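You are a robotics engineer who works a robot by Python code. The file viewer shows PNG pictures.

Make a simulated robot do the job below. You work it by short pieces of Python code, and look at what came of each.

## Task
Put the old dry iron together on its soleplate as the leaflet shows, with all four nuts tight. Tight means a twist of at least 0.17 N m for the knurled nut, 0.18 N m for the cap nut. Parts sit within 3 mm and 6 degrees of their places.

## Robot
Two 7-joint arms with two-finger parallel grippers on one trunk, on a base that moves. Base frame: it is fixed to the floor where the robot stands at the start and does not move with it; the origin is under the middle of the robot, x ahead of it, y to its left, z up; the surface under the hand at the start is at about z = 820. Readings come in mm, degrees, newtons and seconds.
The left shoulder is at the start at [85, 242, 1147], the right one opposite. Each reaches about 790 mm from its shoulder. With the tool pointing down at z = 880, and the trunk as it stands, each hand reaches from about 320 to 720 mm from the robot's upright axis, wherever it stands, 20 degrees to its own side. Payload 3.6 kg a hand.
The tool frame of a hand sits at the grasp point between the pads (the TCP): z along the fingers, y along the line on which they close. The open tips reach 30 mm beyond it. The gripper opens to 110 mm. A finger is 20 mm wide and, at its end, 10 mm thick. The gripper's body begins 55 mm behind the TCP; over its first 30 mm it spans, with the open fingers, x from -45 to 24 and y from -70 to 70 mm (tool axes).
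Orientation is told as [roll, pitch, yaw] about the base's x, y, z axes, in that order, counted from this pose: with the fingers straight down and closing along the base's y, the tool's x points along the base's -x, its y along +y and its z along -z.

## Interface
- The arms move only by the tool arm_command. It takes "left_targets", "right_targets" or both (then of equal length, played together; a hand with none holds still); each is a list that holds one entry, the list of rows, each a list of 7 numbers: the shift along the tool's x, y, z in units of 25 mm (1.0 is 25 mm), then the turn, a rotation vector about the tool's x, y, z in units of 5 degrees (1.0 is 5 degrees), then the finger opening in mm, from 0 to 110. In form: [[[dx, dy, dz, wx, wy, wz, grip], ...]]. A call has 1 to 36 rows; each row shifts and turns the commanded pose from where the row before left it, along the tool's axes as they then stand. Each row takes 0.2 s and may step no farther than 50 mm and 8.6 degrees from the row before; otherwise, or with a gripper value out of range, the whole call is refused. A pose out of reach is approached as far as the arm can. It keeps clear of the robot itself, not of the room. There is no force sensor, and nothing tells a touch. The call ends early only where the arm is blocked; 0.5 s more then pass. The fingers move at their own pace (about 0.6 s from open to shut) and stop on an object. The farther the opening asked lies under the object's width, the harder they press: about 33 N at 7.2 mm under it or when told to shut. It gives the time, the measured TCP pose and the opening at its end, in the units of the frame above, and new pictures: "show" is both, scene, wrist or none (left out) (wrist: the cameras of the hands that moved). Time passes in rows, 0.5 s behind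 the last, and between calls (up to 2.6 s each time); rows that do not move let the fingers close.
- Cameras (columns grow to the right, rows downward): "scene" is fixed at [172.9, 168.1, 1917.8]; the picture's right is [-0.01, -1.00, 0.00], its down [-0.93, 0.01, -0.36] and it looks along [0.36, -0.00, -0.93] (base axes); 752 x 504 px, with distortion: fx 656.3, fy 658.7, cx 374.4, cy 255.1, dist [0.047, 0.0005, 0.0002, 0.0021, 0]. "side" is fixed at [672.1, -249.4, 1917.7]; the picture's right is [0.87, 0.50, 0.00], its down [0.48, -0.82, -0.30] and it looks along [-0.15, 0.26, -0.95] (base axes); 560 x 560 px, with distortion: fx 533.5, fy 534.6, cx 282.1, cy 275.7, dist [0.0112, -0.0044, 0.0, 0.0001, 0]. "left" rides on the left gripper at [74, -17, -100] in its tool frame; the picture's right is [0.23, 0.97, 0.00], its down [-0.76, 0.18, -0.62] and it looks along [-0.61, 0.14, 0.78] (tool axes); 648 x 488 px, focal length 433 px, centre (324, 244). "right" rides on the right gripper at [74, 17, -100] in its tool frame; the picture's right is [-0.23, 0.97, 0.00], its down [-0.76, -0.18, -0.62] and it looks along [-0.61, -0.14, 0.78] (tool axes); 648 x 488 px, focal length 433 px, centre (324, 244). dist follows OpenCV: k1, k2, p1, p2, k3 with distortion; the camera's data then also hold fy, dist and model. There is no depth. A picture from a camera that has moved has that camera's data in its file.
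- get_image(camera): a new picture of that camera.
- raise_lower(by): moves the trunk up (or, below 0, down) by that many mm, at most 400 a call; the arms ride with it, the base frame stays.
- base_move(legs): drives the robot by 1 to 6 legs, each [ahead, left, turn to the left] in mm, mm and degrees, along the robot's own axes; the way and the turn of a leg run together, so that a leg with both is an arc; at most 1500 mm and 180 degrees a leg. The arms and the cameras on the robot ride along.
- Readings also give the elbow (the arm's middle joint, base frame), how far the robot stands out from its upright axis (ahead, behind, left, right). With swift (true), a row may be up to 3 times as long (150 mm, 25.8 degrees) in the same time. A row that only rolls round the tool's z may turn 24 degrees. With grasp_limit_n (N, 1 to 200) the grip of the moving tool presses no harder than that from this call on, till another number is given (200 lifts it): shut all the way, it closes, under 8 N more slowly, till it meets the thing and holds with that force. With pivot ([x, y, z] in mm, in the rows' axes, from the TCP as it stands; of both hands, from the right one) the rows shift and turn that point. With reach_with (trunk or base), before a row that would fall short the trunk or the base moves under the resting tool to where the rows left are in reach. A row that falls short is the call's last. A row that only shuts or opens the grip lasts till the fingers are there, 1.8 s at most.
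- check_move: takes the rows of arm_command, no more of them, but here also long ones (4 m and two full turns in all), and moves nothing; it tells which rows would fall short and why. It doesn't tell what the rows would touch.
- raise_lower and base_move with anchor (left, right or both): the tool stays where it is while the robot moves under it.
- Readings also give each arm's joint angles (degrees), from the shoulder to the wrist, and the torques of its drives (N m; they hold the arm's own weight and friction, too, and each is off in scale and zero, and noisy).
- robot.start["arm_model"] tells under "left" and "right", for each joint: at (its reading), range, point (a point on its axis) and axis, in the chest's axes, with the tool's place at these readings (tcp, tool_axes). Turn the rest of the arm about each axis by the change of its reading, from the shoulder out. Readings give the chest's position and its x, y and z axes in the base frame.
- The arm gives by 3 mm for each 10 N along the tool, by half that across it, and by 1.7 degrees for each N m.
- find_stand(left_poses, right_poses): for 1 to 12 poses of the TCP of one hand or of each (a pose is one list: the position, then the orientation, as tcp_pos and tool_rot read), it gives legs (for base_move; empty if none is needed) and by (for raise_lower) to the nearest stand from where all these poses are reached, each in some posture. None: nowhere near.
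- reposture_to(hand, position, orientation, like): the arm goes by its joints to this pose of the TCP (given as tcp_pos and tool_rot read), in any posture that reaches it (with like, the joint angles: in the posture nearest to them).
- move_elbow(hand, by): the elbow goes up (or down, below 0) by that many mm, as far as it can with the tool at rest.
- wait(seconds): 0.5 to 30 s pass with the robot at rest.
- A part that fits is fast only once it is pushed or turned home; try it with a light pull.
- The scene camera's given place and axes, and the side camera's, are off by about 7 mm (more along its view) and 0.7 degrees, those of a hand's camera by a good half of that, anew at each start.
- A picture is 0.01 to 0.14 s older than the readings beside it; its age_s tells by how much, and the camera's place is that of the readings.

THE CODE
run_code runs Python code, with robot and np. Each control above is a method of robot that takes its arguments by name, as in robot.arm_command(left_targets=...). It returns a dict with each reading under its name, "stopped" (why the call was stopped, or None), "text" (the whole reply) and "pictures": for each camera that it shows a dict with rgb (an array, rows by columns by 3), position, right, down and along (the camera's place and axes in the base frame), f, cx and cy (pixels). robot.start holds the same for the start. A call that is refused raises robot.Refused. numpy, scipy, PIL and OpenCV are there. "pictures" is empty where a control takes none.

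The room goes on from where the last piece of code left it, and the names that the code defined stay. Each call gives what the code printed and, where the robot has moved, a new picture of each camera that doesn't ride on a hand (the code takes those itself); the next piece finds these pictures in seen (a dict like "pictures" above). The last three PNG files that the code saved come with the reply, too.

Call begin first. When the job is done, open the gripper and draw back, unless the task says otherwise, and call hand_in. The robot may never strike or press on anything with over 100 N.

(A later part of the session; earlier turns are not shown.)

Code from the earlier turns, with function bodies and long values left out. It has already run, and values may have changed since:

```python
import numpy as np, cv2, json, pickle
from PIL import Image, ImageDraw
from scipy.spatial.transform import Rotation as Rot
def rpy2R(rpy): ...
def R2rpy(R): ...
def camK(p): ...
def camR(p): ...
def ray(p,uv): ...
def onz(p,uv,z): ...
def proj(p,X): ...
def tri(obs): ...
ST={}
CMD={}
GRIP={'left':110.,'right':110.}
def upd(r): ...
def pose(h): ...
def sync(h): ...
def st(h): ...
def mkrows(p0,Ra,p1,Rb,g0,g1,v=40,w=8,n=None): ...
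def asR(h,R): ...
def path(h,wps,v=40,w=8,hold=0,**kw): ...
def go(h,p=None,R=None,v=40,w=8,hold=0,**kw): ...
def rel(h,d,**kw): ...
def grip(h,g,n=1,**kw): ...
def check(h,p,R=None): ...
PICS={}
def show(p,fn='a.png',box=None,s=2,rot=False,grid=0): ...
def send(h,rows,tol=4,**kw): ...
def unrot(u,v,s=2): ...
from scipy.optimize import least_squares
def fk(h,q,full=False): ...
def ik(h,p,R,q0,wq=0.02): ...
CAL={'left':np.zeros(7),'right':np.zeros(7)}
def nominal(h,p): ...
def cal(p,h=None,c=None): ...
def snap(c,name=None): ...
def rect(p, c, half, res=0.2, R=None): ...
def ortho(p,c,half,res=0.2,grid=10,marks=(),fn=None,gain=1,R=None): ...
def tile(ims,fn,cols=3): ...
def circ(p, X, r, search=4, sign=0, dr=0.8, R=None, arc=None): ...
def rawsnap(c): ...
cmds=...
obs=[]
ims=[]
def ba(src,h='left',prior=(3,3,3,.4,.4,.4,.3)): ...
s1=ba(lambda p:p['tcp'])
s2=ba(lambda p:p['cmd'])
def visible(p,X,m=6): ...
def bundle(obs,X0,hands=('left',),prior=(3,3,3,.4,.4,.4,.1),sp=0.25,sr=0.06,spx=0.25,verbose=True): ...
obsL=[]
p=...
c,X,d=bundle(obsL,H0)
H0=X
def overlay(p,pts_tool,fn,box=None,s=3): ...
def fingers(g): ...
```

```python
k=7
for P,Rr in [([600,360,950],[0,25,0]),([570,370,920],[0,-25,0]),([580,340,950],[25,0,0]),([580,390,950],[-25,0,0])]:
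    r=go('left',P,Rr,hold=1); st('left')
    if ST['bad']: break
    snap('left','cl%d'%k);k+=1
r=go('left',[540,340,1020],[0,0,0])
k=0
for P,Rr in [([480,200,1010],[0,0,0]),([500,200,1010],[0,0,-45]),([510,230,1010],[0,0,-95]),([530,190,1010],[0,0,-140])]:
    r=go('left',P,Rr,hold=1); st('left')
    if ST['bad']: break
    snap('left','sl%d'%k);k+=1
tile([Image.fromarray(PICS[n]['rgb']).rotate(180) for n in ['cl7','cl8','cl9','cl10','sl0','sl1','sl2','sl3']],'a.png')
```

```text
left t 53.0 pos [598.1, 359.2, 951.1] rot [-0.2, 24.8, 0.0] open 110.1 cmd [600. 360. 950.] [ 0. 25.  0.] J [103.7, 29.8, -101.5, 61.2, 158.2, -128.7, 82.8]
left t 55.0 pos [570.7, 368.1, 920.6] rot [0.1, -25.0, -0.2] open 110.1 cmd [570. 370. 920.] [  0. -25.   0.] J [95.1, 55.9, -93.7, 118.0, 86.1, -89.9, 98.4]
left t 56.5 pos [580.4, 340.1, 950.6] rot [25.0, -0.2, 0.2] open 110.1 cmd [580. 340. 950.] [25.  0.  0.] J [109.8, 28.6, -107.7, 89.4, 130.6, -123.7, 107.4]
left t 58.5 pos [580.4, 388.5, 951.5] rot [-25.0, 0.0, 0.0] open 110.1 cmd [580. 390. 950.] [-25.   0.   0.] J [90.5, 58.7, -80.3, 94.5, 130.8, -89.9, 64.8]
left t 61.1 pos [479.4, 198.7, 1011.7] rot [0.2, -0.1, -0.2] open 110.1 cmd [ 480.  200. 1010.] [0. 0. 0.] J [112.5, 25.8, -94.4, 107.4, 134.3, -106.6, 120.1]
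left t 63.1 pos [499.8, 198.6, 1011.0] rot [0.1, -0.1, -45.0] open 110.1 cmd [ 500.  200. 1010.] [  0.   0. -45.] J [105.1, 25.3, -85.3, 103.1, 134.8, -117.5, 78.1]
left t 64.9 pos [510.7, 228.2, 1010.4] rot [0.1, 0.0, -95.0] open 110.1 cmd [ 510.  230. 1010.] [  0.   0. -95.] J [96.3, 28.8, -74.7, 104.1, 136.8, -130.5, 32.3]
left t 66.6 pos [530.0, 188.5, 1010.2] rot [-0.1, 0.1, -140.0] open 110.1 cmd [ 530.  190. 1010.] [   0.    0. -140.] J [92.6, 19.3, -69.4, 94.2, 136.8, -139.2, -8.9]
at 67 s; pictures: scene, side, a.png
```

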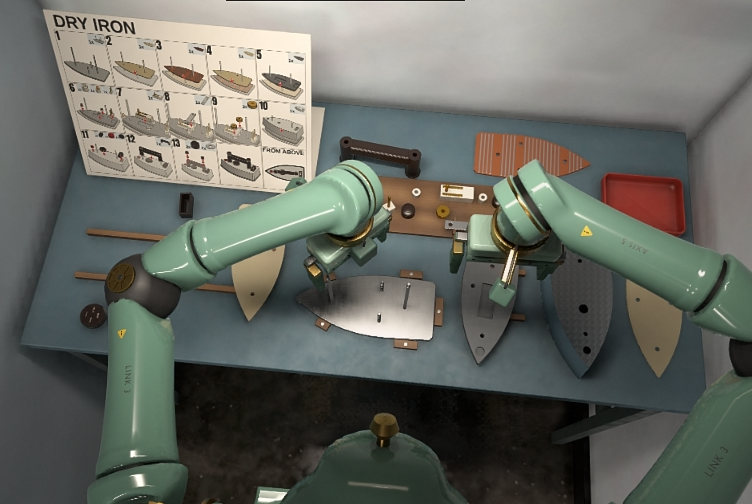

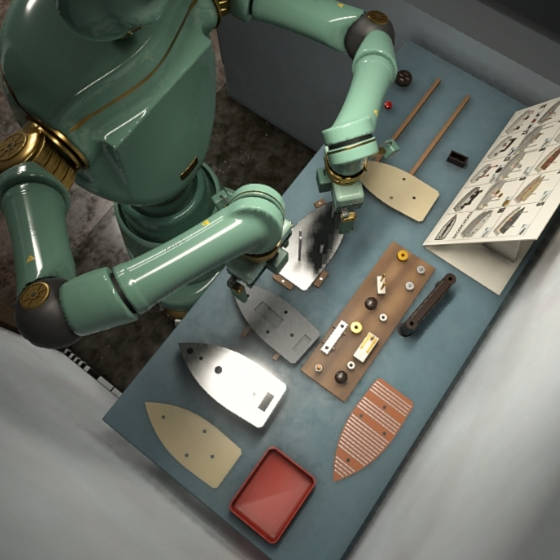

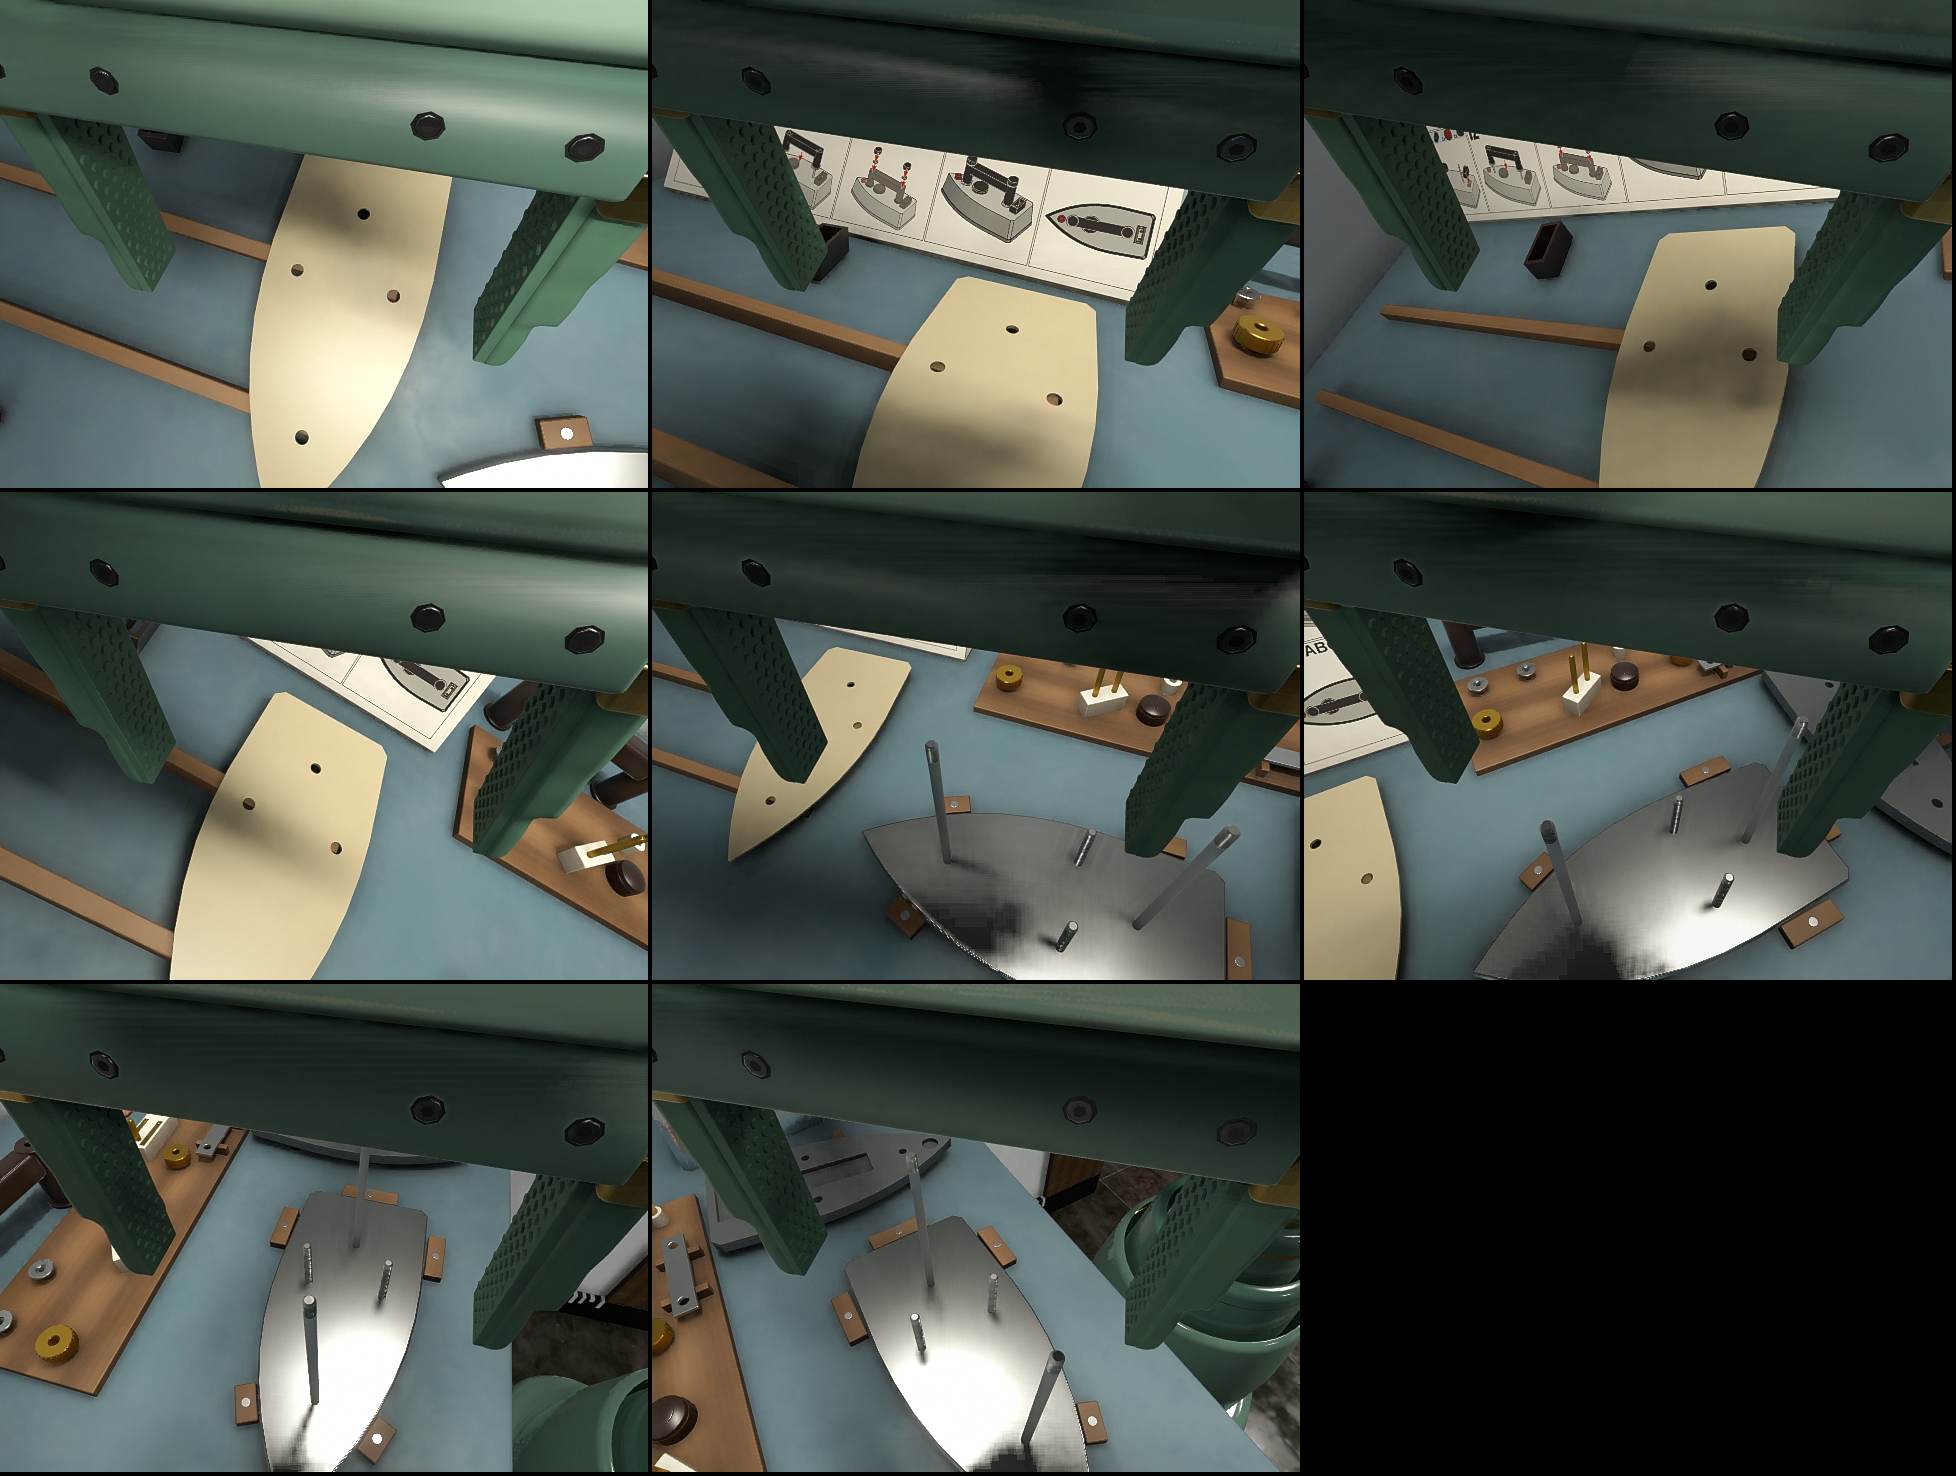

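```python
def tl(u,v,cols=3):  # coordinates in a tiled, rotated picture -> raw pixel
    return (647-(u%652),487-(v%492))
scr0=np.array([tri([(PICS['sl0'],tl(955,804)),(PICS['sl2'],tl(246,1402))])[0],
 tri([(PICS['sl0'],tl(905,916)),(PICS['sl2'],tl(377,1439))])[0],
 tri([(PICS['sl1'],tl(1706,771)),(PICS['sl2'],tl(284,1227))])[0],
 tri([(PICS['sl1'],tl(1813,922)),(PICS['sl2'],tl(435,1258))])[0],
 tri([(PICS['sl0'],tl(1239,962)),(PICS['sl3'],tl(897,1234))])[0]]);print(scr0)
X0=np.r_[H0,scr0]
def collect(names,X0,radii,signs,search=2.5,qmin=0.8):
    o=[]
    for n in names:
        p=cal(PICS[n])
        for j in range(len(X0)):
            if radii[j] is None or not visible(p,X0[j]): continue
            Y,rr,q=circ(p,X0[j],radii[j],search=search,sign=signs[j])
            if q>qmin and abs(rr-radii[j])<0.35: o.append((n,j,proj(p,Y)))
    return o
print([circ(cal(PICS['sl2']),x,3,sign=0)[1:] for x in scr0])
namesL=['s1','s2','s3']+['cl%d'%i for i in range(11)]+['sl%d'%i for i in range(4)]
obsL=collect(namesL,X0,[3.55]*4+[3]*5,[1]*4+[0]*5);print(len(obsL))
c,XL,d=bundle(obsL,X0,sp=0.3);CAL['left']=c[0]
for n,dd in zip(sorted(set(o[0] for o in obsL)),d): PICS[n]['d']=dd
def calc(n):
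    p=dict(PICS[n]);t,R=p['tcp'];dd=p.get('d',np.zeros(6));p['tcp']=(t+dd[:3],Rot.from_rotvec(dd[3:],degrees=True).as_matrix()@R);return cal(p)
T={}
T['F']=tri([(calc('sl0'),tl(931,744)),(calc('sl1'),tl(1548,825)),(calc('sl2'),tl(309,1300)),(calc('sl3'),tl(1057,1356))])
T['R']=tri([(calc('sl0'),tl(1233,832)),(calc('sl1'),tl(1802,719)),(calc('sl3'),tl(912,1156))])
T['A']=tri([(calc('sl0'),tl(1091,833)),(calc('sl1'),tl(1678,799)),(calc('sl2'),tl(306,1246)),(calc('sl3'),tl(915,1317))])
T['B']=tri([(calc('sl0'),tl(1073,926)),(calc('sl1'),tl(1728,877)),(calc('sl2'),tl(388,1263)),(calc('sl3'),tl(993,1277))])
for k in T: print(k,T[k])
tile([ortho(calc(n),T[k][0],8,0.08,2) for k in T for n in ['s3','sl0','sl1','sl2','sl3']],'a.png',5)
```

```text
[[557.28 229.37 823.28]
 [472.24 239.58 823.12]
 [563.29  79.67 816.1 ]
 [434.24  93.82 815.76]
 [493.54  33.75 816.43]]
[(np.float64(2.7758347025882606), np.float64(0.9791666666666666)), (np.float64(2.954338926280557), np.float64(0.9791666666666666)), (np.float64(2.784116406779484), np.float64(0.6875)), (np.float64(2.9282278055461664), np.float64(0.7708333333333334)), (np.float64(3.043914532327186), np.float64(0.6875))]
72
px rms 0.09522652544209118 cal [[ 2.84 -5.52 -3.34 -0.21 -0.25  0.26  0.01]] sd [0.39 0.33 0.59 0.08 0.07 0.07 0.09]
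[[650.41 353.09 835.12   0.2    0.19   0.51]
 [610.33 383.76 835.04   0.18   0.17   0.51]
 [606.69 327.87 835.09   0.15   0.15   0.5 ]
 [524.63 361.22 835.22   0.15   0.15   0.53]
 [556.26 230.07 829.11   0.18   0.17   0.54]
 [471.98 239.12 829.2    0.19   0.19   0.58]
 [561.52  84.   829.42   0.37   0.42   0.82]
 [435.89  91.   817.17  18.08 439.32 898.15]
 [496.2   31.59 818.32 271.51 421.65 865.15]]
['cl0', 'cl1', 'cl10', 'cl2', 'cl3', 'cl4', 'cl5', 'cl6', 'cl7', 'cl8', 'cl9', 's1', 's2', 's3', 'sl0', 'sl1', 'sl2', 'sl3'] 
 [[-0.13 -0.23  0.   -0.02  0.01  0.02]
 [-0.51  0.01  0.04 -0.    0.02 -0.01]
 [-0.19 -0.36  0.01 -0.03  0.01 -0.01]
 [ 0.04  0.4  -0.43  0.04  0.    0.03]
 [ 0.55 -0.35 -0.04 -0.03 -0.04 -0.  ]
 [ 0.22  0.25  0.11  0.05 -0.05 -0.09]
 [-0.34 -0.13  0.11 -0.01  0.02  0.  ]
 [ 0.16  0.38  0.99  0.03 -0.   -0.03]
 [ 0.86 -0.27 -0.14 -0.02 -0.05 -0.01]
 [-0.09  1.28  0.08  0.04 -0.    0.01]
 [-0.24  0.23 -0.07  0.02  0.02  0.  ]
 [-0.13 -0.17 -0.19 -0.03  0.02  0.  ]
 [ 0.63 -0.58 -0.02 -0.03 -0.02  0.  ]
 [ 0.55  0.21  0.77  0.05 -0.07 -0.03]
 [-0.24  0.07 -0.5  -0.03  0.06  0.14]
 [-0.03  0.   -0.27 -0.01  0.02  0.02]
 [-0.29  0.1   0.04  0.01  0.04  0.01]
 [-0.2  -0.25  0.06 -0.03  0.03  0.  ]]
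F (array([512.67, 222.67, 960.13]), [array([-0.5, -0.7]), array([ 1.5, -0.1]), array([-0.2,  0.5]), array([0.1, 0.3])])
R (array([499.33,  97.51, 959.61]), [array([2.2, 0.7]), array([-0.9, -1.3]), array([1.4, 1.1])])
A (array([531.61, 136.36, 874.78]), [array([0.6, 0.3]), array([-0.5,  0.2]), array([-0.5, -0.1]), array([ 0.5, -0.2])])
B (array([476.06, 141.83, 874.6 ]), [array([0.8, 0.2]), array([-0.5, -0.3]), array([0.2, 0.1]), array([0.4, 0.1])])
at 67 s; pictures: a.png
```

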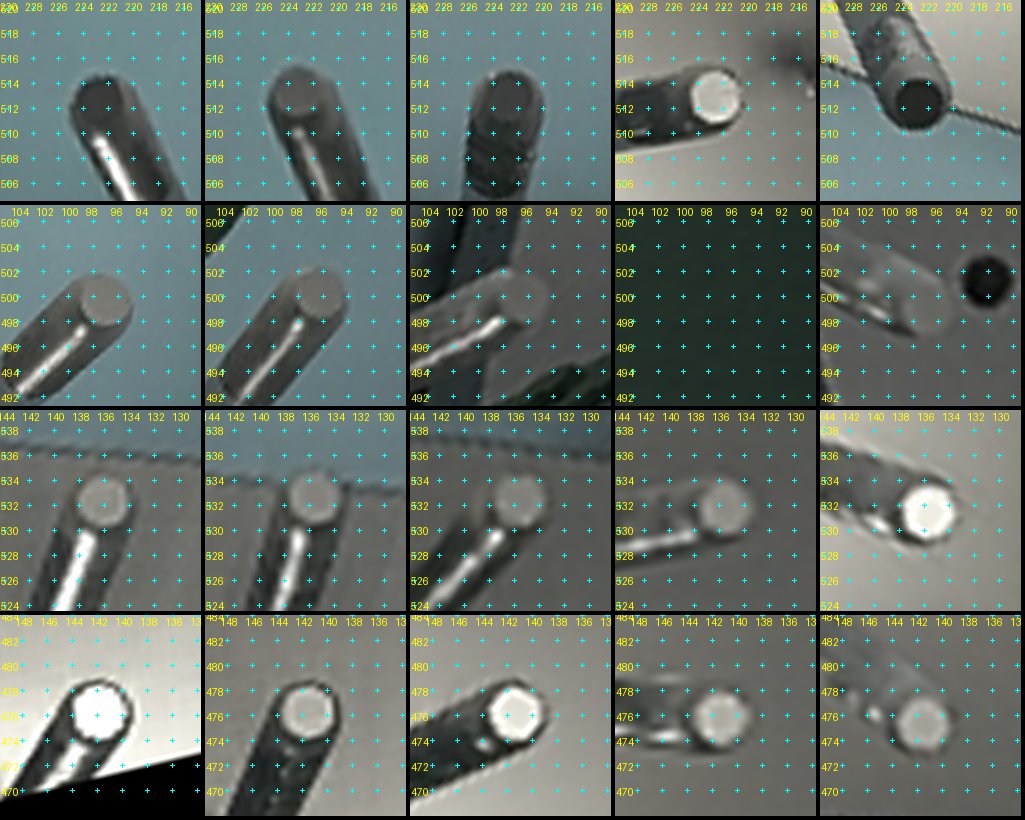

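```python
X0=np.r_[XL[:7],[onz(calc('sl2'),tl(435,1258),829.2),onz(calc('sl0'),tl(1239,962),829.2)],[T['F'][0],T['R'][0]+[0.5,-0.7,0.5],T['A'][0],T['B'][0]]]
RAD=[3.55]*4+[2.9]*5+[2.0]*4;SG=[1]*4+[0]*9
obsL=collect(namesL,X0,RAD,SG,search=1.5,qmin=0.7);print(len(obsL),[sum(o[1]==j for o in obsL) for j in range(13)])
c,XL,d=bundle(obsL,X0,sp=0.35);CAL['left']=c[0]
r=go('left',[540,420,1060],[0,0,-5]); st('left')
k=0
for P,Rr in [([470,160,1020],[0,0,0]),([500,150,1020],[0,0,45]),([500,110,1020],[0,0,85]),([520,120,1020],[0,0,130])]:
    r=go('right',P,Rr,hold=1); st('right');print(ST['right_elbow'])
    if ST['bad']: break
    snap('right','sr%d'%k);k+=1
tile([Image.fromarray(PICS['sr%d'%n]['rgb']).rotate(180) for n in range(k)],'a.png',2)
```

```text
93 [16, 12, 16, 10, 8, 7, 4, 3, 2, 2, 3, 5, 5]
px rms 0.09174828789152181 cal [[ 3.18 -5.76 -3.21 -0.12 -0.28  0.25 -0.  ]] sd [0.33 0.25 0.64 0.06 0.06 0.07 0.09]
[[650.44 353.08 835.12   0.22   0.2    0.56]
 [610.35 383.76 834.99   0.2    0.19   0.56]
 [606.71 327.84 835.03   0.16   0.16   0.55]
 [524.61 361.21 835.09   0.16   0.16   0.57]
 [556.22 230.03 829.12   0.19   0.18   0.58]
 [471.94 239.02 829.32   0.2    0.2    0.6 ]
 [561.54  83.75 829.14   0.37   0.41   0.78]
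 [435.5   96.94 828.6    0.37   0.49   0.89]
 [492.98  37.23 828.09   0.41   0.55   0.88]
 [512.66 223.1  960.86   0.22   0.23   0.74]
 [499.33  97.08 960.01   0.32   0.34   0.65]
 [531.69 136.12 875.84   0.27   0.27   0.65]
 [475.81 142.03 875.8    0.27   0.27   0.65]]
['cl0', 'cl1', 'cl10', 'cl2', 'cl3', 'cl4', 'cl5', 'cl6', 'cl7', 'cl8', 'cl9', 's1', 's2', 's3', 'sl0', 'sl1', 'sl2', 'sl3'] 
 [[-0.16 -0.24  0.04 -0.03  0.01  0.02]
 [-0.5   0.02  0.01 -0.    0.02 -0.01]
 [-0.2  -0.38  0.02 -0.02  0.01 -0.01]
 [ 0.06  0.42 -0.44  0.04  0.01  0.03]
 [ 0.54 -0.47 -0.13 -0.01 -0.05 -0.03]
 [ 0.17  0.28  0.24  0.04 -0.03 -0.08]
 [-0.37 -0.16  0.15 -0.01  0.01  0.01]
 [ 0.15  0.39  1.01  0.03 -0.   -0.02]
 [ 0.89 -0.28 -0.19 -0.02 -0.04 -0.02]
 [-0.1   1.33  0.13  0.04 -0.01  0.  ]
 [-0.23  0.24 -0.07  0.01  0.02  0.01]
 [-0.16 -0.22 -0.24 -0.02  0.02  0.  ]
 [ 0.68 -0.57 -0.05 -0.02 -0.01  0.  ]
 [ 0.52  0.15  0.81  0.02 -0.03 -0.04]
 [-0.15  0.15 -1.5   0.    0.02  0.13]
 [-0.11  0.01 -0.49  0.    0.02 -0.02]
 [-0.4   0.11  0.2  -0.    0.02  0.05]
 [-0.12 -0.24  0.21 -0.05  0.04  0.04]]
left t 70.4 pos [538.6, 419.1, 1060.8] rot [0.2, -0.3, -5.1] open 110.1 cmd [ 540.  420. 1060.] [ 0.  0. -5.] J [120.9, 56.7, -97.0, 103.9, 143.5, -119.7, 88.2]
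right t 72.1 pos [469.2, 158.7, 1019.8] rot [-0.4, 0.2, -0.3] open 110.0 cmd [ 470.  160. 1020.] [0. 0. 0.] J [115.9, 7.2, -95.5, 93.8, -107.5, 103.8, -132.2]
[392.7, -118.9, 1226.7]
WARN off by [-4.5 -0.2  1.2]
right t 73.8 pos [495.5, 149.8, 1021.2] rot [-0.2, -0.4, 36.8] open 110.0 cmd [ 500.  150. 1020.] [ 0.  0. 45.] J [126.1, 5.0, -110.0, 89.0, -89.3, 88.5, -172.3]
[374.4, -109.9, 1276.9]
WARN off by [-4.2 39.3  0. ]
right t 74.2 pos [495.8, 149.3, 1020.0] rot [-0.2, -0.4, 36.8] open 110.0 cmd [ 500.  110. 1020.] [ 0.  0. 85.] J [126.1, 5.2, -110.0, 89.2, -89.4, 88.5, -172.3]
[376.2, -106.3, 1274.9]
WARN off by [-23.8  29.3  -0.2]
right t 74.5 pos [496.2, 149.3, 1019.8] rot [-0.1, -0.4, 36.8] open 110.0 cmd [ 520.  120. 1020.] [  0.   0. 130.] J [126.2, 5.2, -110.0, 89.1, -89.4, 88.5, -172.3]
[376.2, -106.3, 1274.9]
at 75 s; pictures: scene, side, a.png
```

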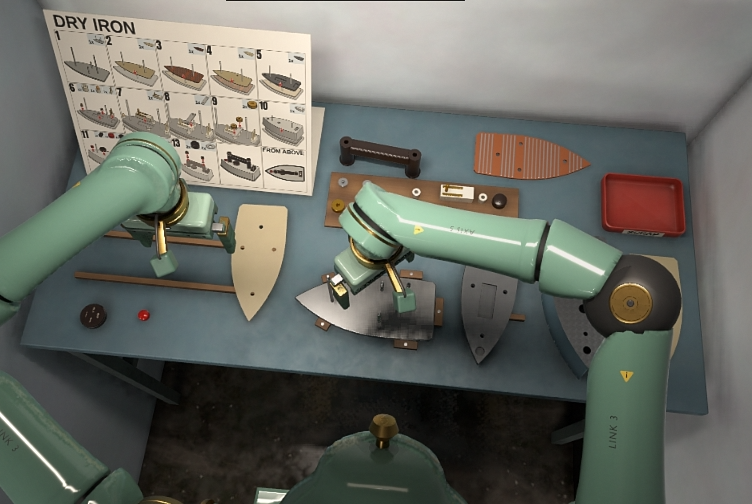

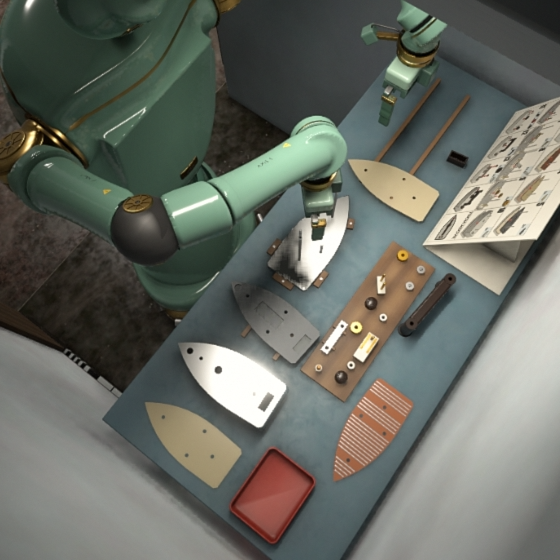

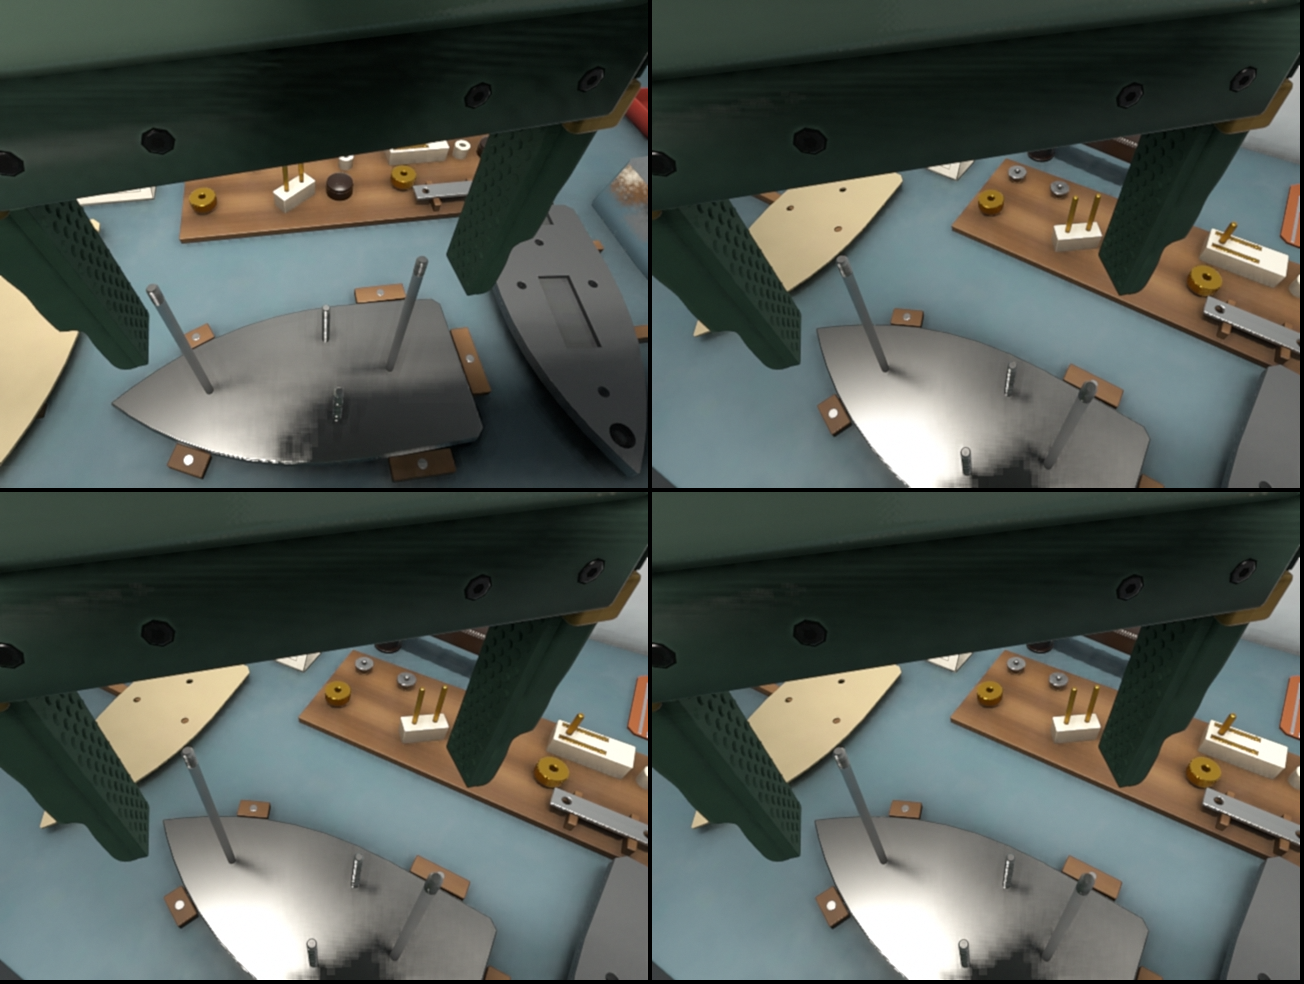

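```python
print(r['text'][-900:]); print([k for k in r.keys()])
lib5=r'''
class Halt(Exception): pass
def perr(h):
    t,R=pose(h);return t-CMD[h][0],Rot.from_matrix(R@CMD[h][1].T).as_rotvec(degrees=True)
def send(h,rows,tol=6,rtol=3,**kw):
    r=None
    for i in range(0,len(rows),36):
        r=upd(robot.arm_command(**{h+'_targets':[rows[i:i+36]]},**kw))
        if r['stopped']:
            print('STOPPED:',r['stopped'],'wanted',CMD[h][0]); sync(h); st(h); raise Halt()
    e,a=perr(h)
    if np.linalg.norm(e)>tol or np.linalg.norm(a)>rtol:
        print('OFF by',e,a);st(h)
        raise Halt()
    ST['bad']=False
    return r
def path(h,wps,v=40,w=8,hold=0,chk=True,**kw):
    p0,Ra=CMD[h];rows=[];g=GRIP[h]
    for wp in wps:
        p1=p0 if wp[0] is None else np.array(wp[0],float)
        Rb=Ra if (len(wp)<2 or wp[1] is None) else asR(h,wp[1])
        vv=wp[2] if len(wp)>2 and wp[2] else v
        rows+=mkrows(p0,Ra,p1,Rb,g,g,vv,w)
        p0,Ra=p1,Rb
    if chk and len(rows)<=36:
        t=robot.check_move(**{h+'_targets':[rows]})['text']
        if 'every row is in reach' not in t:
            print('CHECK:',t); raise Halt()
    rows+=[[0,0,0,0,0,0,g]]*hold
    CMD[h]=(p0,Ra)
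    return send(h,rows,**kw)
def yaw(a): return rpy2R([0,0,a])
'''
open('lib5.py','w').write(lib5); exec(lib5)
sync('right')
k=4
for P,Rr in [([500,170,1020],[0,0,-45]),([510,210,1020],[0,0,-95]),([540,170,1020],[0,0,-140]),([520,130,1020],[0,0,-200]),([500,120,1020],[0,0,-270])]:
    r=go('right',P,Rr,hold=1); st('right');print(ST['right_elbow'])
    snap('right','sr%d'%k);k+=1
tile([Image.fromarray(PICS['sr%d'%n]['rgb']).rotate(180) for n in range(4,k)],'a.png',3)
```

```text
_joint angles: [119.0, 56.7, -95.4, 103.8, 143.0, -120.2, 88.6]
left_joint torques: [10.34, -1.76, 9.85, -1.76, -0.01, 0.01, -0.1]
left_elbow: [342.8, 623.6, 1209.3]
right_tcp_pos: [496.2, 149.3, 1019.8]
right_tool_rot: [-0.1, -0.4, 36.8]
right_opening: 110.0
right_joint angles: [126.2, 5.2, -110.0, 89.1, -89.4, 88.5, -172.3]
right_joint torques: [14.12, 2.25, 5.67, -2.76, 0.1, -0.09, -0.25]
right_elbow: [376.2, -106.3, 1274.9]
right hand out of reach, approached as far as the arm can: row 1 (row 1: joint 7 at its end (1 is at the shoulder); short by 4.0 mm and 8.0 degrees)
right joints allow a turn about the tool's z of: [360.0, 0.0]
trunk travel left (down, up): [-262.0, 501.0]
robot x, y, heading: [23.9, 165.3, -5.2]
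stands out: [538.0, 285.0, 555.0, 308.0]
chest position: [93.8, 161.0, 1151.8]
chest axes: [[0.9792, -0.09, -0.1818], [0.0915, 0.9958, -0.0001], [0.181, -0.0165, 0.9833]]
['stopped', 'text', 't', 'left_tcp_pos', 'left_tool_rot', 'left_opening', 'left_joint angles', 'left_joint torques', 'left_elbow', 'right_tcp_pos', 'right_tool_rot', 'right_opening', 'right_joint angles', 'right_joint torques', 'right_elbow', 'right hand out of reach, approached as far as the arm can', "right joints allow a turn about the tool's z of", 'trunk travel left (down, up)', 'robot x, y, heading', 'stands out', 'chest position', 'chest axes', 'pictures']
right t 77.1 pos [500.3, 170.0, 1020.3] rot [-0.2, 0.2, -45.2] open 110.0 cmd [ 500.  170. 1020.] [  0.   0. -45.] J [126.4, 0.9, -110.5, 84.4, -87.2, 89.0, -91.5]
[376.2, -88.0, 1274.6]
right t 78.9 pos [509.7, 210.6, 1020.0] rot [-0.5, -0.1, -95.2] open 110.0 cmd [ 510.  210. 1020.] [  0.   0. -95.] J [125.9, -7.5, -111.9, 73.7, -83.9, 90.1, -44.9]
[376.0, -38.3, 1265.5]
right t 80.5 pos [538.4, 170.0, 1019.9] rot [-0.4, -0.1, -140.1] open 110.0 cmd [ 540.  170. 1020.] [   0.    0. -140.] J [125.7, -2.9, -114.7, 72.8, -83.1, 89.6, -6.0]
[378.0, -66.1, 1269.6]
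right t 82.6 pos [519.3, 129.3, 1019.9] rot [0.1, -0.2, 159.8] open 110.0 cmd [ 520.  130. 1020.] [  0.   0. 160.] J [129.2, 5.0, -116.4, 85.1, -82.5, 85.5, 58.4]
[369.1, -105.8, 1285.5]
right t 84.8 pos [499.9, 121.0, 1020.1] rot [0.5, -0.1, 89.8] open 110.0 cmd [ 500.  120. 1020.] [ 0.  0. 90.] J [133.7, 6.5, -119.5, 91.6, -77.5, 80.6, 131.0]
[357.7, -114.2, 1303.7]
at 85 s; pictures: scene, side, a.png
```

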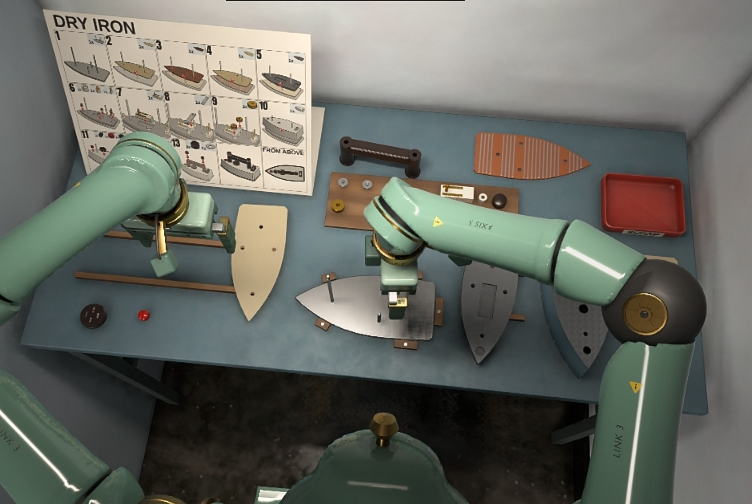

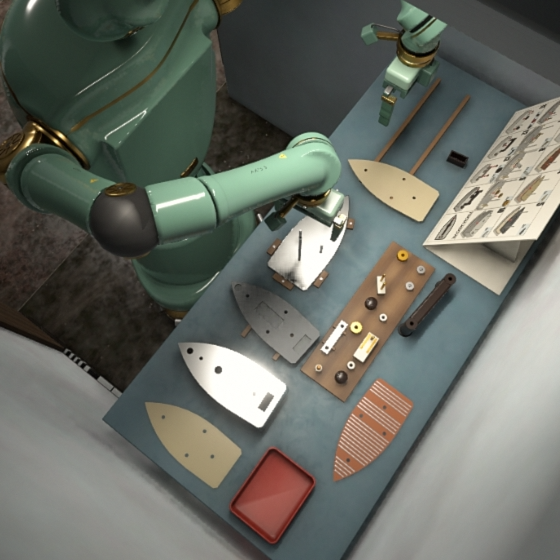

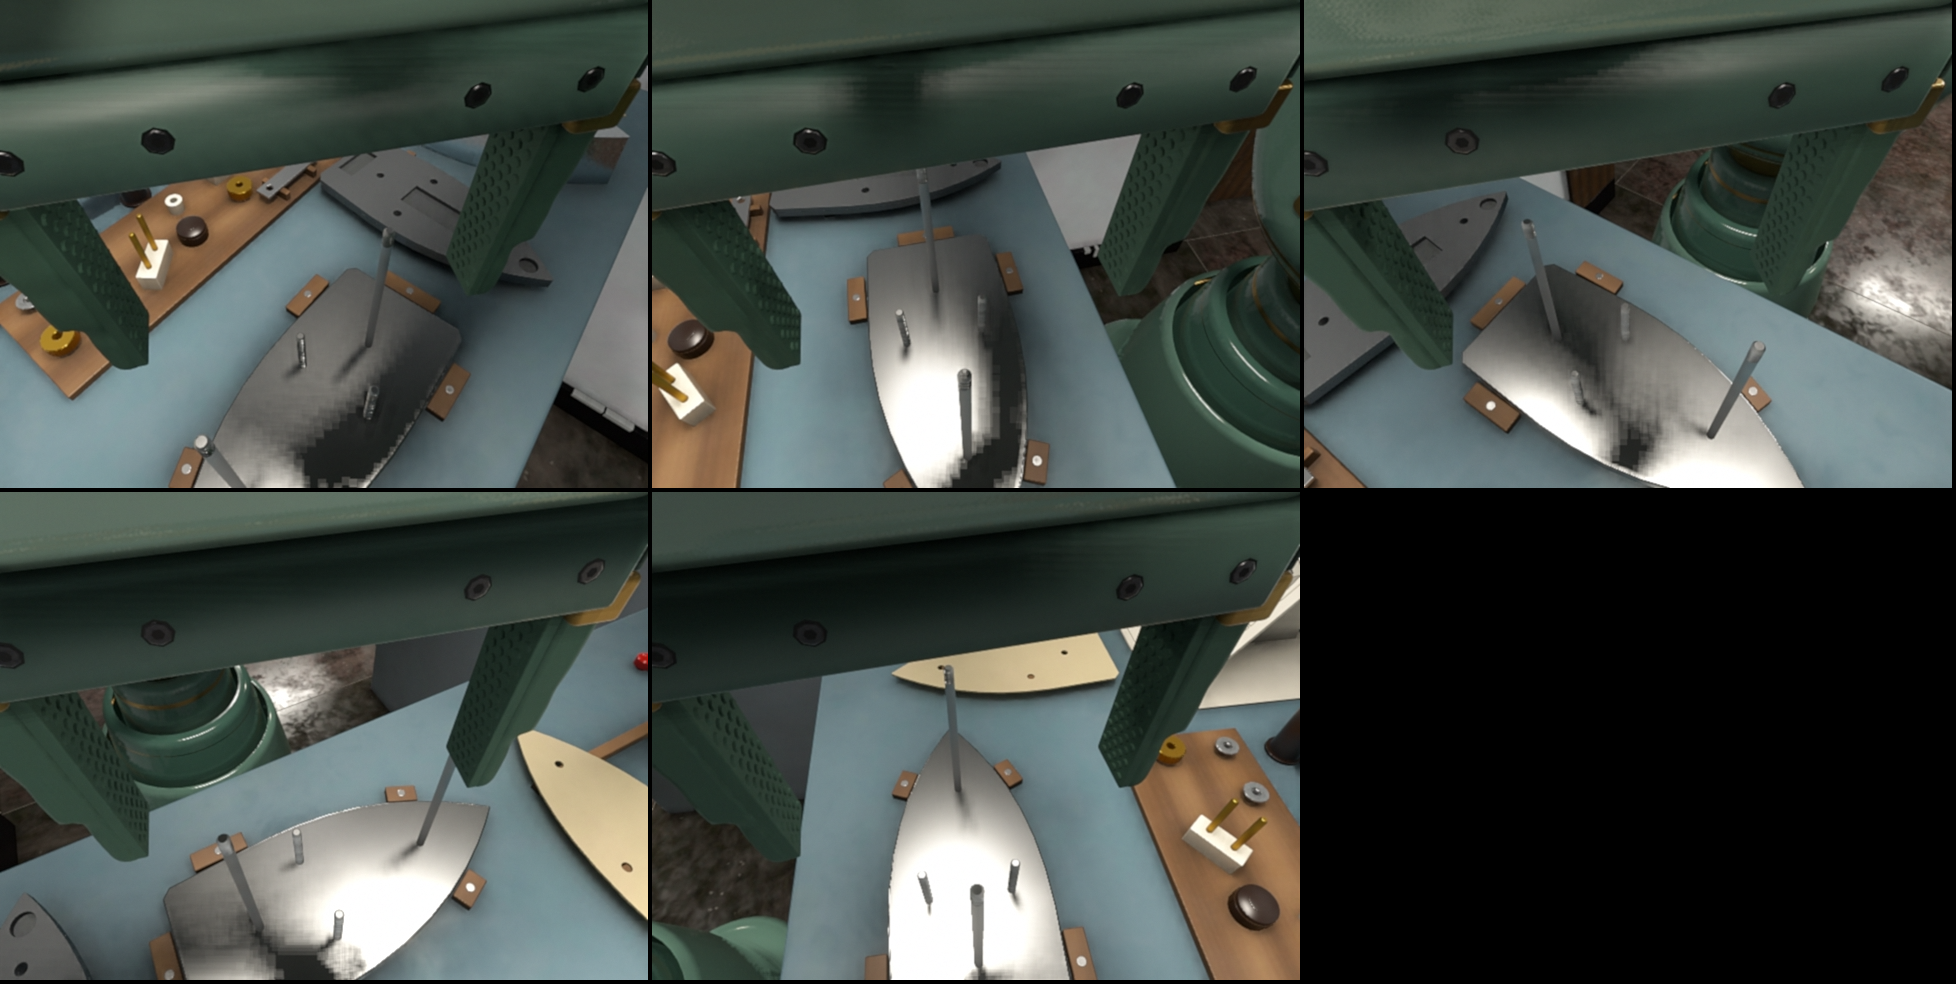

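```python
k=9
for P,Rr in [([500,-10,1020],[0,0,-200]),([500,-30,980],[0,0,-130]),([500,-30,970],[0,0,-60]),([480,-30,970],[0,0,-5]),([530,-30,970],[0,22,-5]),([490,-30,950],[0,-22,-5])]:
    r=go('right',P,Rr,hold=1); st('right');print(ST['right_elbow'])
    snap('right','sr%d'%k);k+=1
namesR=['sr%d'%i for i in [0,1,4,5,6,7,8,9,10,11,12,13,14]]+['r3','r4']
ob=[]
for n,uvs in {'sr0':{4:(195,336),5:(188,460),6:(379,293),7:(422,464),8:(469,358)}}.items():
    for j,uv in uvs.items(): ob.append((n,j,np.array(tl(*uv),float)))
for n,uvs in {'sr4':{4:(186,468),6:(307,294),7:(449,390)},'sr7':{4:(470,887),5:(401,793),8:(169,974)},'sr8':{4:(1008,773),5:(904,783),6:(1081,961)}}.items():
    for j,uv in uvs.items(): ob.append((n,j,np.array(tl(*uv),float)))
def f(c): return np.r_[np.concatenate([proj(cal(PICS[n],'right',c),XL[j])-uv for n,j,uv in ob]),c/np.array([3,3,3,.4,.4,.4,.1])]
s=least_squares(f,np.zeros(7));print(s.x,s.fun);CAL['right']=s.x
PL0=np.array([tri([(cal(PICS['r3']),unrot(*a)),(cal(PICS['r4']),unrot(*b))])[0] for a,b in [((517,593),(422,612)),((420,706),(316,725)),((594,703),(488,724))]]);print(PL0)
tile([ortho(cal(PICS[n]),[510,-35,845],(130,70),0.4,20) for n in ['sr9','sr10','sr11','sr12','sr13','sr14']],'a.png',6)
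```

```text
right t 87.3 pos [498.3, -10.7, 1020.0] rot [0.2, -0.2, 160.1] open 110.0 cmd [ 500.  -10. 1020.] [  0.   0. 160.] J [135.8, 27.2, -123.9, 103.1, -85.3, 82.9, 52.1]
[322.6, -223.6, 1298.4]
right t 89.5 pos [498.3, -30.1, 980.1] rot [-0.2, -0.3, -129.7] open 110.0 cmd [500. -30. 980.] [   0.    0. -130.] J [131.0, 30.1, -125.5, 105.0, -89.9, 79.0, -16.0]
[326.8, -237.8, 1276.3]
right t 92.0 pos [498.7, -30.3, 971.2] rot [-0.5, 0.2, -60.0] open 110.0 cmd [500. -30. 970.] [  0.   0. -60.] J [129.0, 30.0, -125.5, 104.6, -91.0, 78.1, -85.2]
[333.8, -242.3, 1268.8]
right t 94.0 pos [478.4, -30.3, 971.4] rot [-0.1, 0.3, -4.9] open 110.0 cmd [480. -30. 970.] [ 0.  0. -5.] J [132.6, 31.5, -126.5, 110.3, -90.5, 76.9, -136.7]
[323.6, -247.3, 1273.8]
right t 95.2 pos [528.2, -28.9, 970.9] rot [0.2, 22.3, -4.8] open 110.0 cmd [530. -30. 970.] [ 0. 22. -5.] J [120.1, 20.1, -124.2, 75.3, -81.2, 104.6, -171.6]
[368.6, -193.1, 1233.5]
right t 96.7 pos [487.4, -30.0, 951.3] rot [0.3, -21.9, -5.0] open 110.0 cmd [490. -30. 950.] [ -0. -22.  -5.] J [128.8, 35.2, -126.6, 124.5, -125.1, 70.4, -107.9]
[319.2, -262.3, 1259.1]
[ 5.51 -2.53 -6.37 -0.    0.28  0.15 -0.02] [-0.36  0.15 -0.18  1.43 -0.32  0.87  0.22  0.73 -0.01 -0.53 -1.29 -0.76 -0.92  0.33 -0.73  0.4   0.78 -0.69  0.56  0.07  1.84 -1.55  0.41  0.96
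 -0.23 -0.34 -0.24 -0.64  1.84 -0.84 -2.12 -0.01  0.71  0.37 -0.19]
[[566.11 -56.36 845.73]
 [532.7  -19.71 842.64]
 [519.35 -74.78 846.08]]
at 97 s; pictures: scene, side
```

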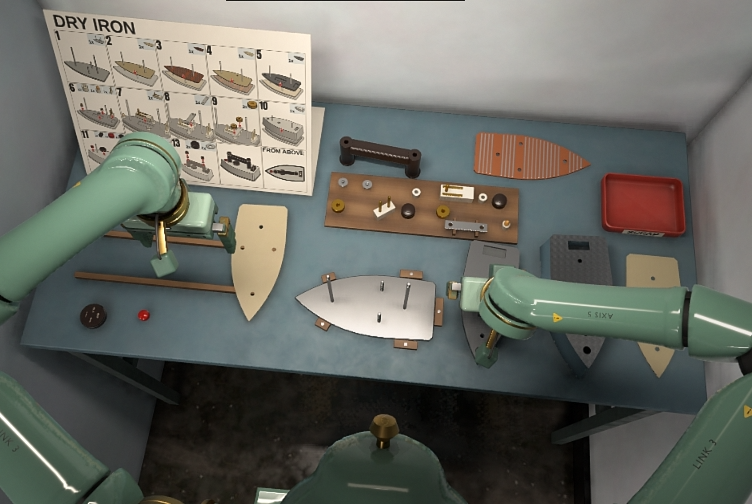

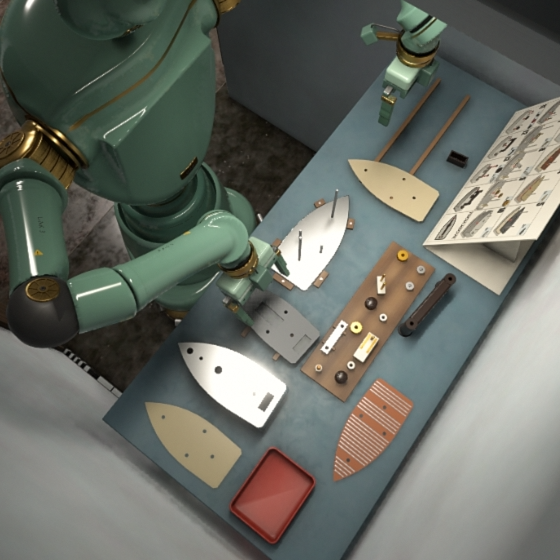

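```python
PL0=np.array([circ(cal(PICS['sr12']),[x[0],x[1],844],3.55,search=5,sign=1)[0] for x in PL0])
uu=PL0[1:].mean(0)-PL0[0];uu/=np.linalg.norm(uu);PL0=np.r_[PL0,[PL0[0]+uu*126.5]];print(PL0)
X0=np.r_[XL,PL0];RAD2=RAD+[3.55]*4;SG2=SG+[1]*4
obsR=collect(namesR,X0,RAD2,SG2,search=2.5,qmin=0.75);print(len(obsR),[sum(o[1]==j for o in obsR) for j in range(17)])
c,XA,d=bundle(obsL+obsR,X0,hands=('left','right'),sp=0.4,prior=(4,4,4,.4,.4,.4,.05));CAL['left']=c[0];CAL['right']=c[1]
for n,dd in zip(sorted(set(o[0] for o in obsL+obsR)),d): PICS[n]['d']=dd
tile([ortho(calc(n),[510,-35,XA[-1,2]],(130,70),0.4,20) for n in ['sr9','sr10','sr11','sr12','sr13']],'a.png',5)
overlay(cal(PICS['sr12']),fingers(110.),'b.png',(60,60,600,340))
```

```text
[[568.43 -57.04 844.  ]
 [533.2  -20.96 844.  ]
 [521.81 -75.84 844.  ]
 [444.66 -30.91 844.  ]]
76 [0, 1, 3, 0, 5, 5, 7, 4, 8, 2, 2, 6, 2, 8, 8, 8, 7]
px rms 0.1034706566917986 cal [[ 3.15 -5.48 -2.23 -0.11 -0.18  0.15 -0.01]
 [ 6.11 -4.12 -4.48  0.14  0.06 -0.14 -0.  ]] sd [0.27 0.22 0.56 0.05 0.05 0.04 0.05 0.27 0.23 0.58 0.05 0.04 0.04 0.05]
[[650.42 352.79 834.53   0.2    0.18   0.53]
 [610.45 383.52 834.41   0.19   0.18   0.53]
 [606.7  327.68 834.42   0.16   0.15   0.52]
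 [524.78 361.2  834.49   0.16   0.16   0.54]
 [556.02 230.15 828.64   0.13   0.13   0.53]
 [471.91 239.35 828.9    0.13   0.14   0.54]
 [561.03  84.17 828.7    0.14   0.14   0.55]
 [435.39  98.04 828.78   0.15   0.21   0.62]
 [492.41  38.47 828.44   0.14   0.15   0.56]
 [512.6  223.09 959.6    0.15   0.15   0.61]
 [498.96  97.76 959.4    0.14   0.16   0.56]
 [531.32 136.6  875.43   0.12   0.13   0.54]
 [475.64 142.56 875.3    0.13   0.14   0.55]
 [569.15 -57.07 842.17   0.22   0.21   0.57]
 [533.73 -20.8  842.4    0.18   0.17   0.57]
 [522.01 -75.59 842.35   0.2    0.22   0.58]
 [445.7  -30.6  842.34   0.18   0.19   0.59]]
['cl0', 'cl1', 'cl10', 'cl2', 'cl3', 'cl4', 'cl5', 'cl6', 'cl7', 'cl8', 'cl9', 'r3', 'r4', 's1', 's2', 's3', 'sl0', 'sl1', 'sl2', 'sl3', 'sr0', 'sr1', 'sr10', 'sr11', 'sr12', 'sr13', 'sr14', 'sr4', 'sr5', 'sr6', 'sr7', 'sr8', 'sr9'] 
 [[-0.05 -0.31  0.08 -0.03  0.01  0.03]
 [-0.37 -0.1   0.08 -0.01  0.01 -0.01]
 [-0.2  -0.25 -0.02 -0.01  0.01 -0.01]
 [ 0.2   0.35 -0.4   0.02  0.01  0.03]
 [ 0.61 -0.57 -0.06 -0.02 -0.04 -0.03]
 [ 0.22  0.24  0.26  0.03 -0.03 -0.07]
 [-0.32 -0.26  0.18 -0.01  0.01  0.01]
 [ 0.22  0.26  1.09  0.02 -0.   -0.02]
 [ 1.26 -0.34 -0.26 -0.01 -0.04 -0.03]
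 [-0.25  1.11  0.09  0.03 -0.    0.  ]
 [-0.1  -0.14 -0.1  -0.    0.01 -0.  ]
 [ 0.41 -0.36 -0.21 -0.02 -0.02 -0.03]
 [ 1.2  -0.42  1.06  0.   -0.06 -0.02]
 [-0.2  -0.33 -0.31 -0.03  0.02  0.  ]
 [ 0.87 -0.71 -0.03 -0.02 -0.01  0.  ]
 [ 0.48  0.53  0.71  0.02 -0.01 -0.03]
 [-0.1   0.48 -1.77  0.03  0.03  0.17]
 [-0.16  0.27 -0.71  0.02  0.02 -0.  ]
 [-0.51  0.34  0.13  0.    0.01  0.07]
 [-0.21 -0.13  0.05 -0.02  0.08 -0.02]
 [-0.01  0.36 -0.23  0.07 -0.   -0.01]
 [-0.69  0.46 -0.09  0.03  0.03  0.03]
 [-0.05  0.25  0.1   0.01  0.    0.  ]
 [-0.03  0.33 -0.44  0.02  0.   -0.01]
 [ 0.14  0.68  0.03  0.03 -0.01 -0.03]
 [-0.51 -0.86 -0.   -0.04  0.02  0.01]
 [ 0.49 -0.33 -0.11 -0.06 -0.    0.02]
 [-0.82  0.25 -0.33  0.02  0.03  0.02]
 [-0.38 -0.05 -0.07  0.    0.02  0.01]
 [ 0.31 -0.36  0.11 -0.01  0.02  0.05]
 [-0.07 -0.2   0.77 -0.02 -0.   -0.06]
 [-0.26 -0.21  0.15 -0.01 -0.    0.03]
 [-0.07  0.23  0.15  0.02 -0.02 -0.01]]
at 97 s; pictures: a.png, b.png
```

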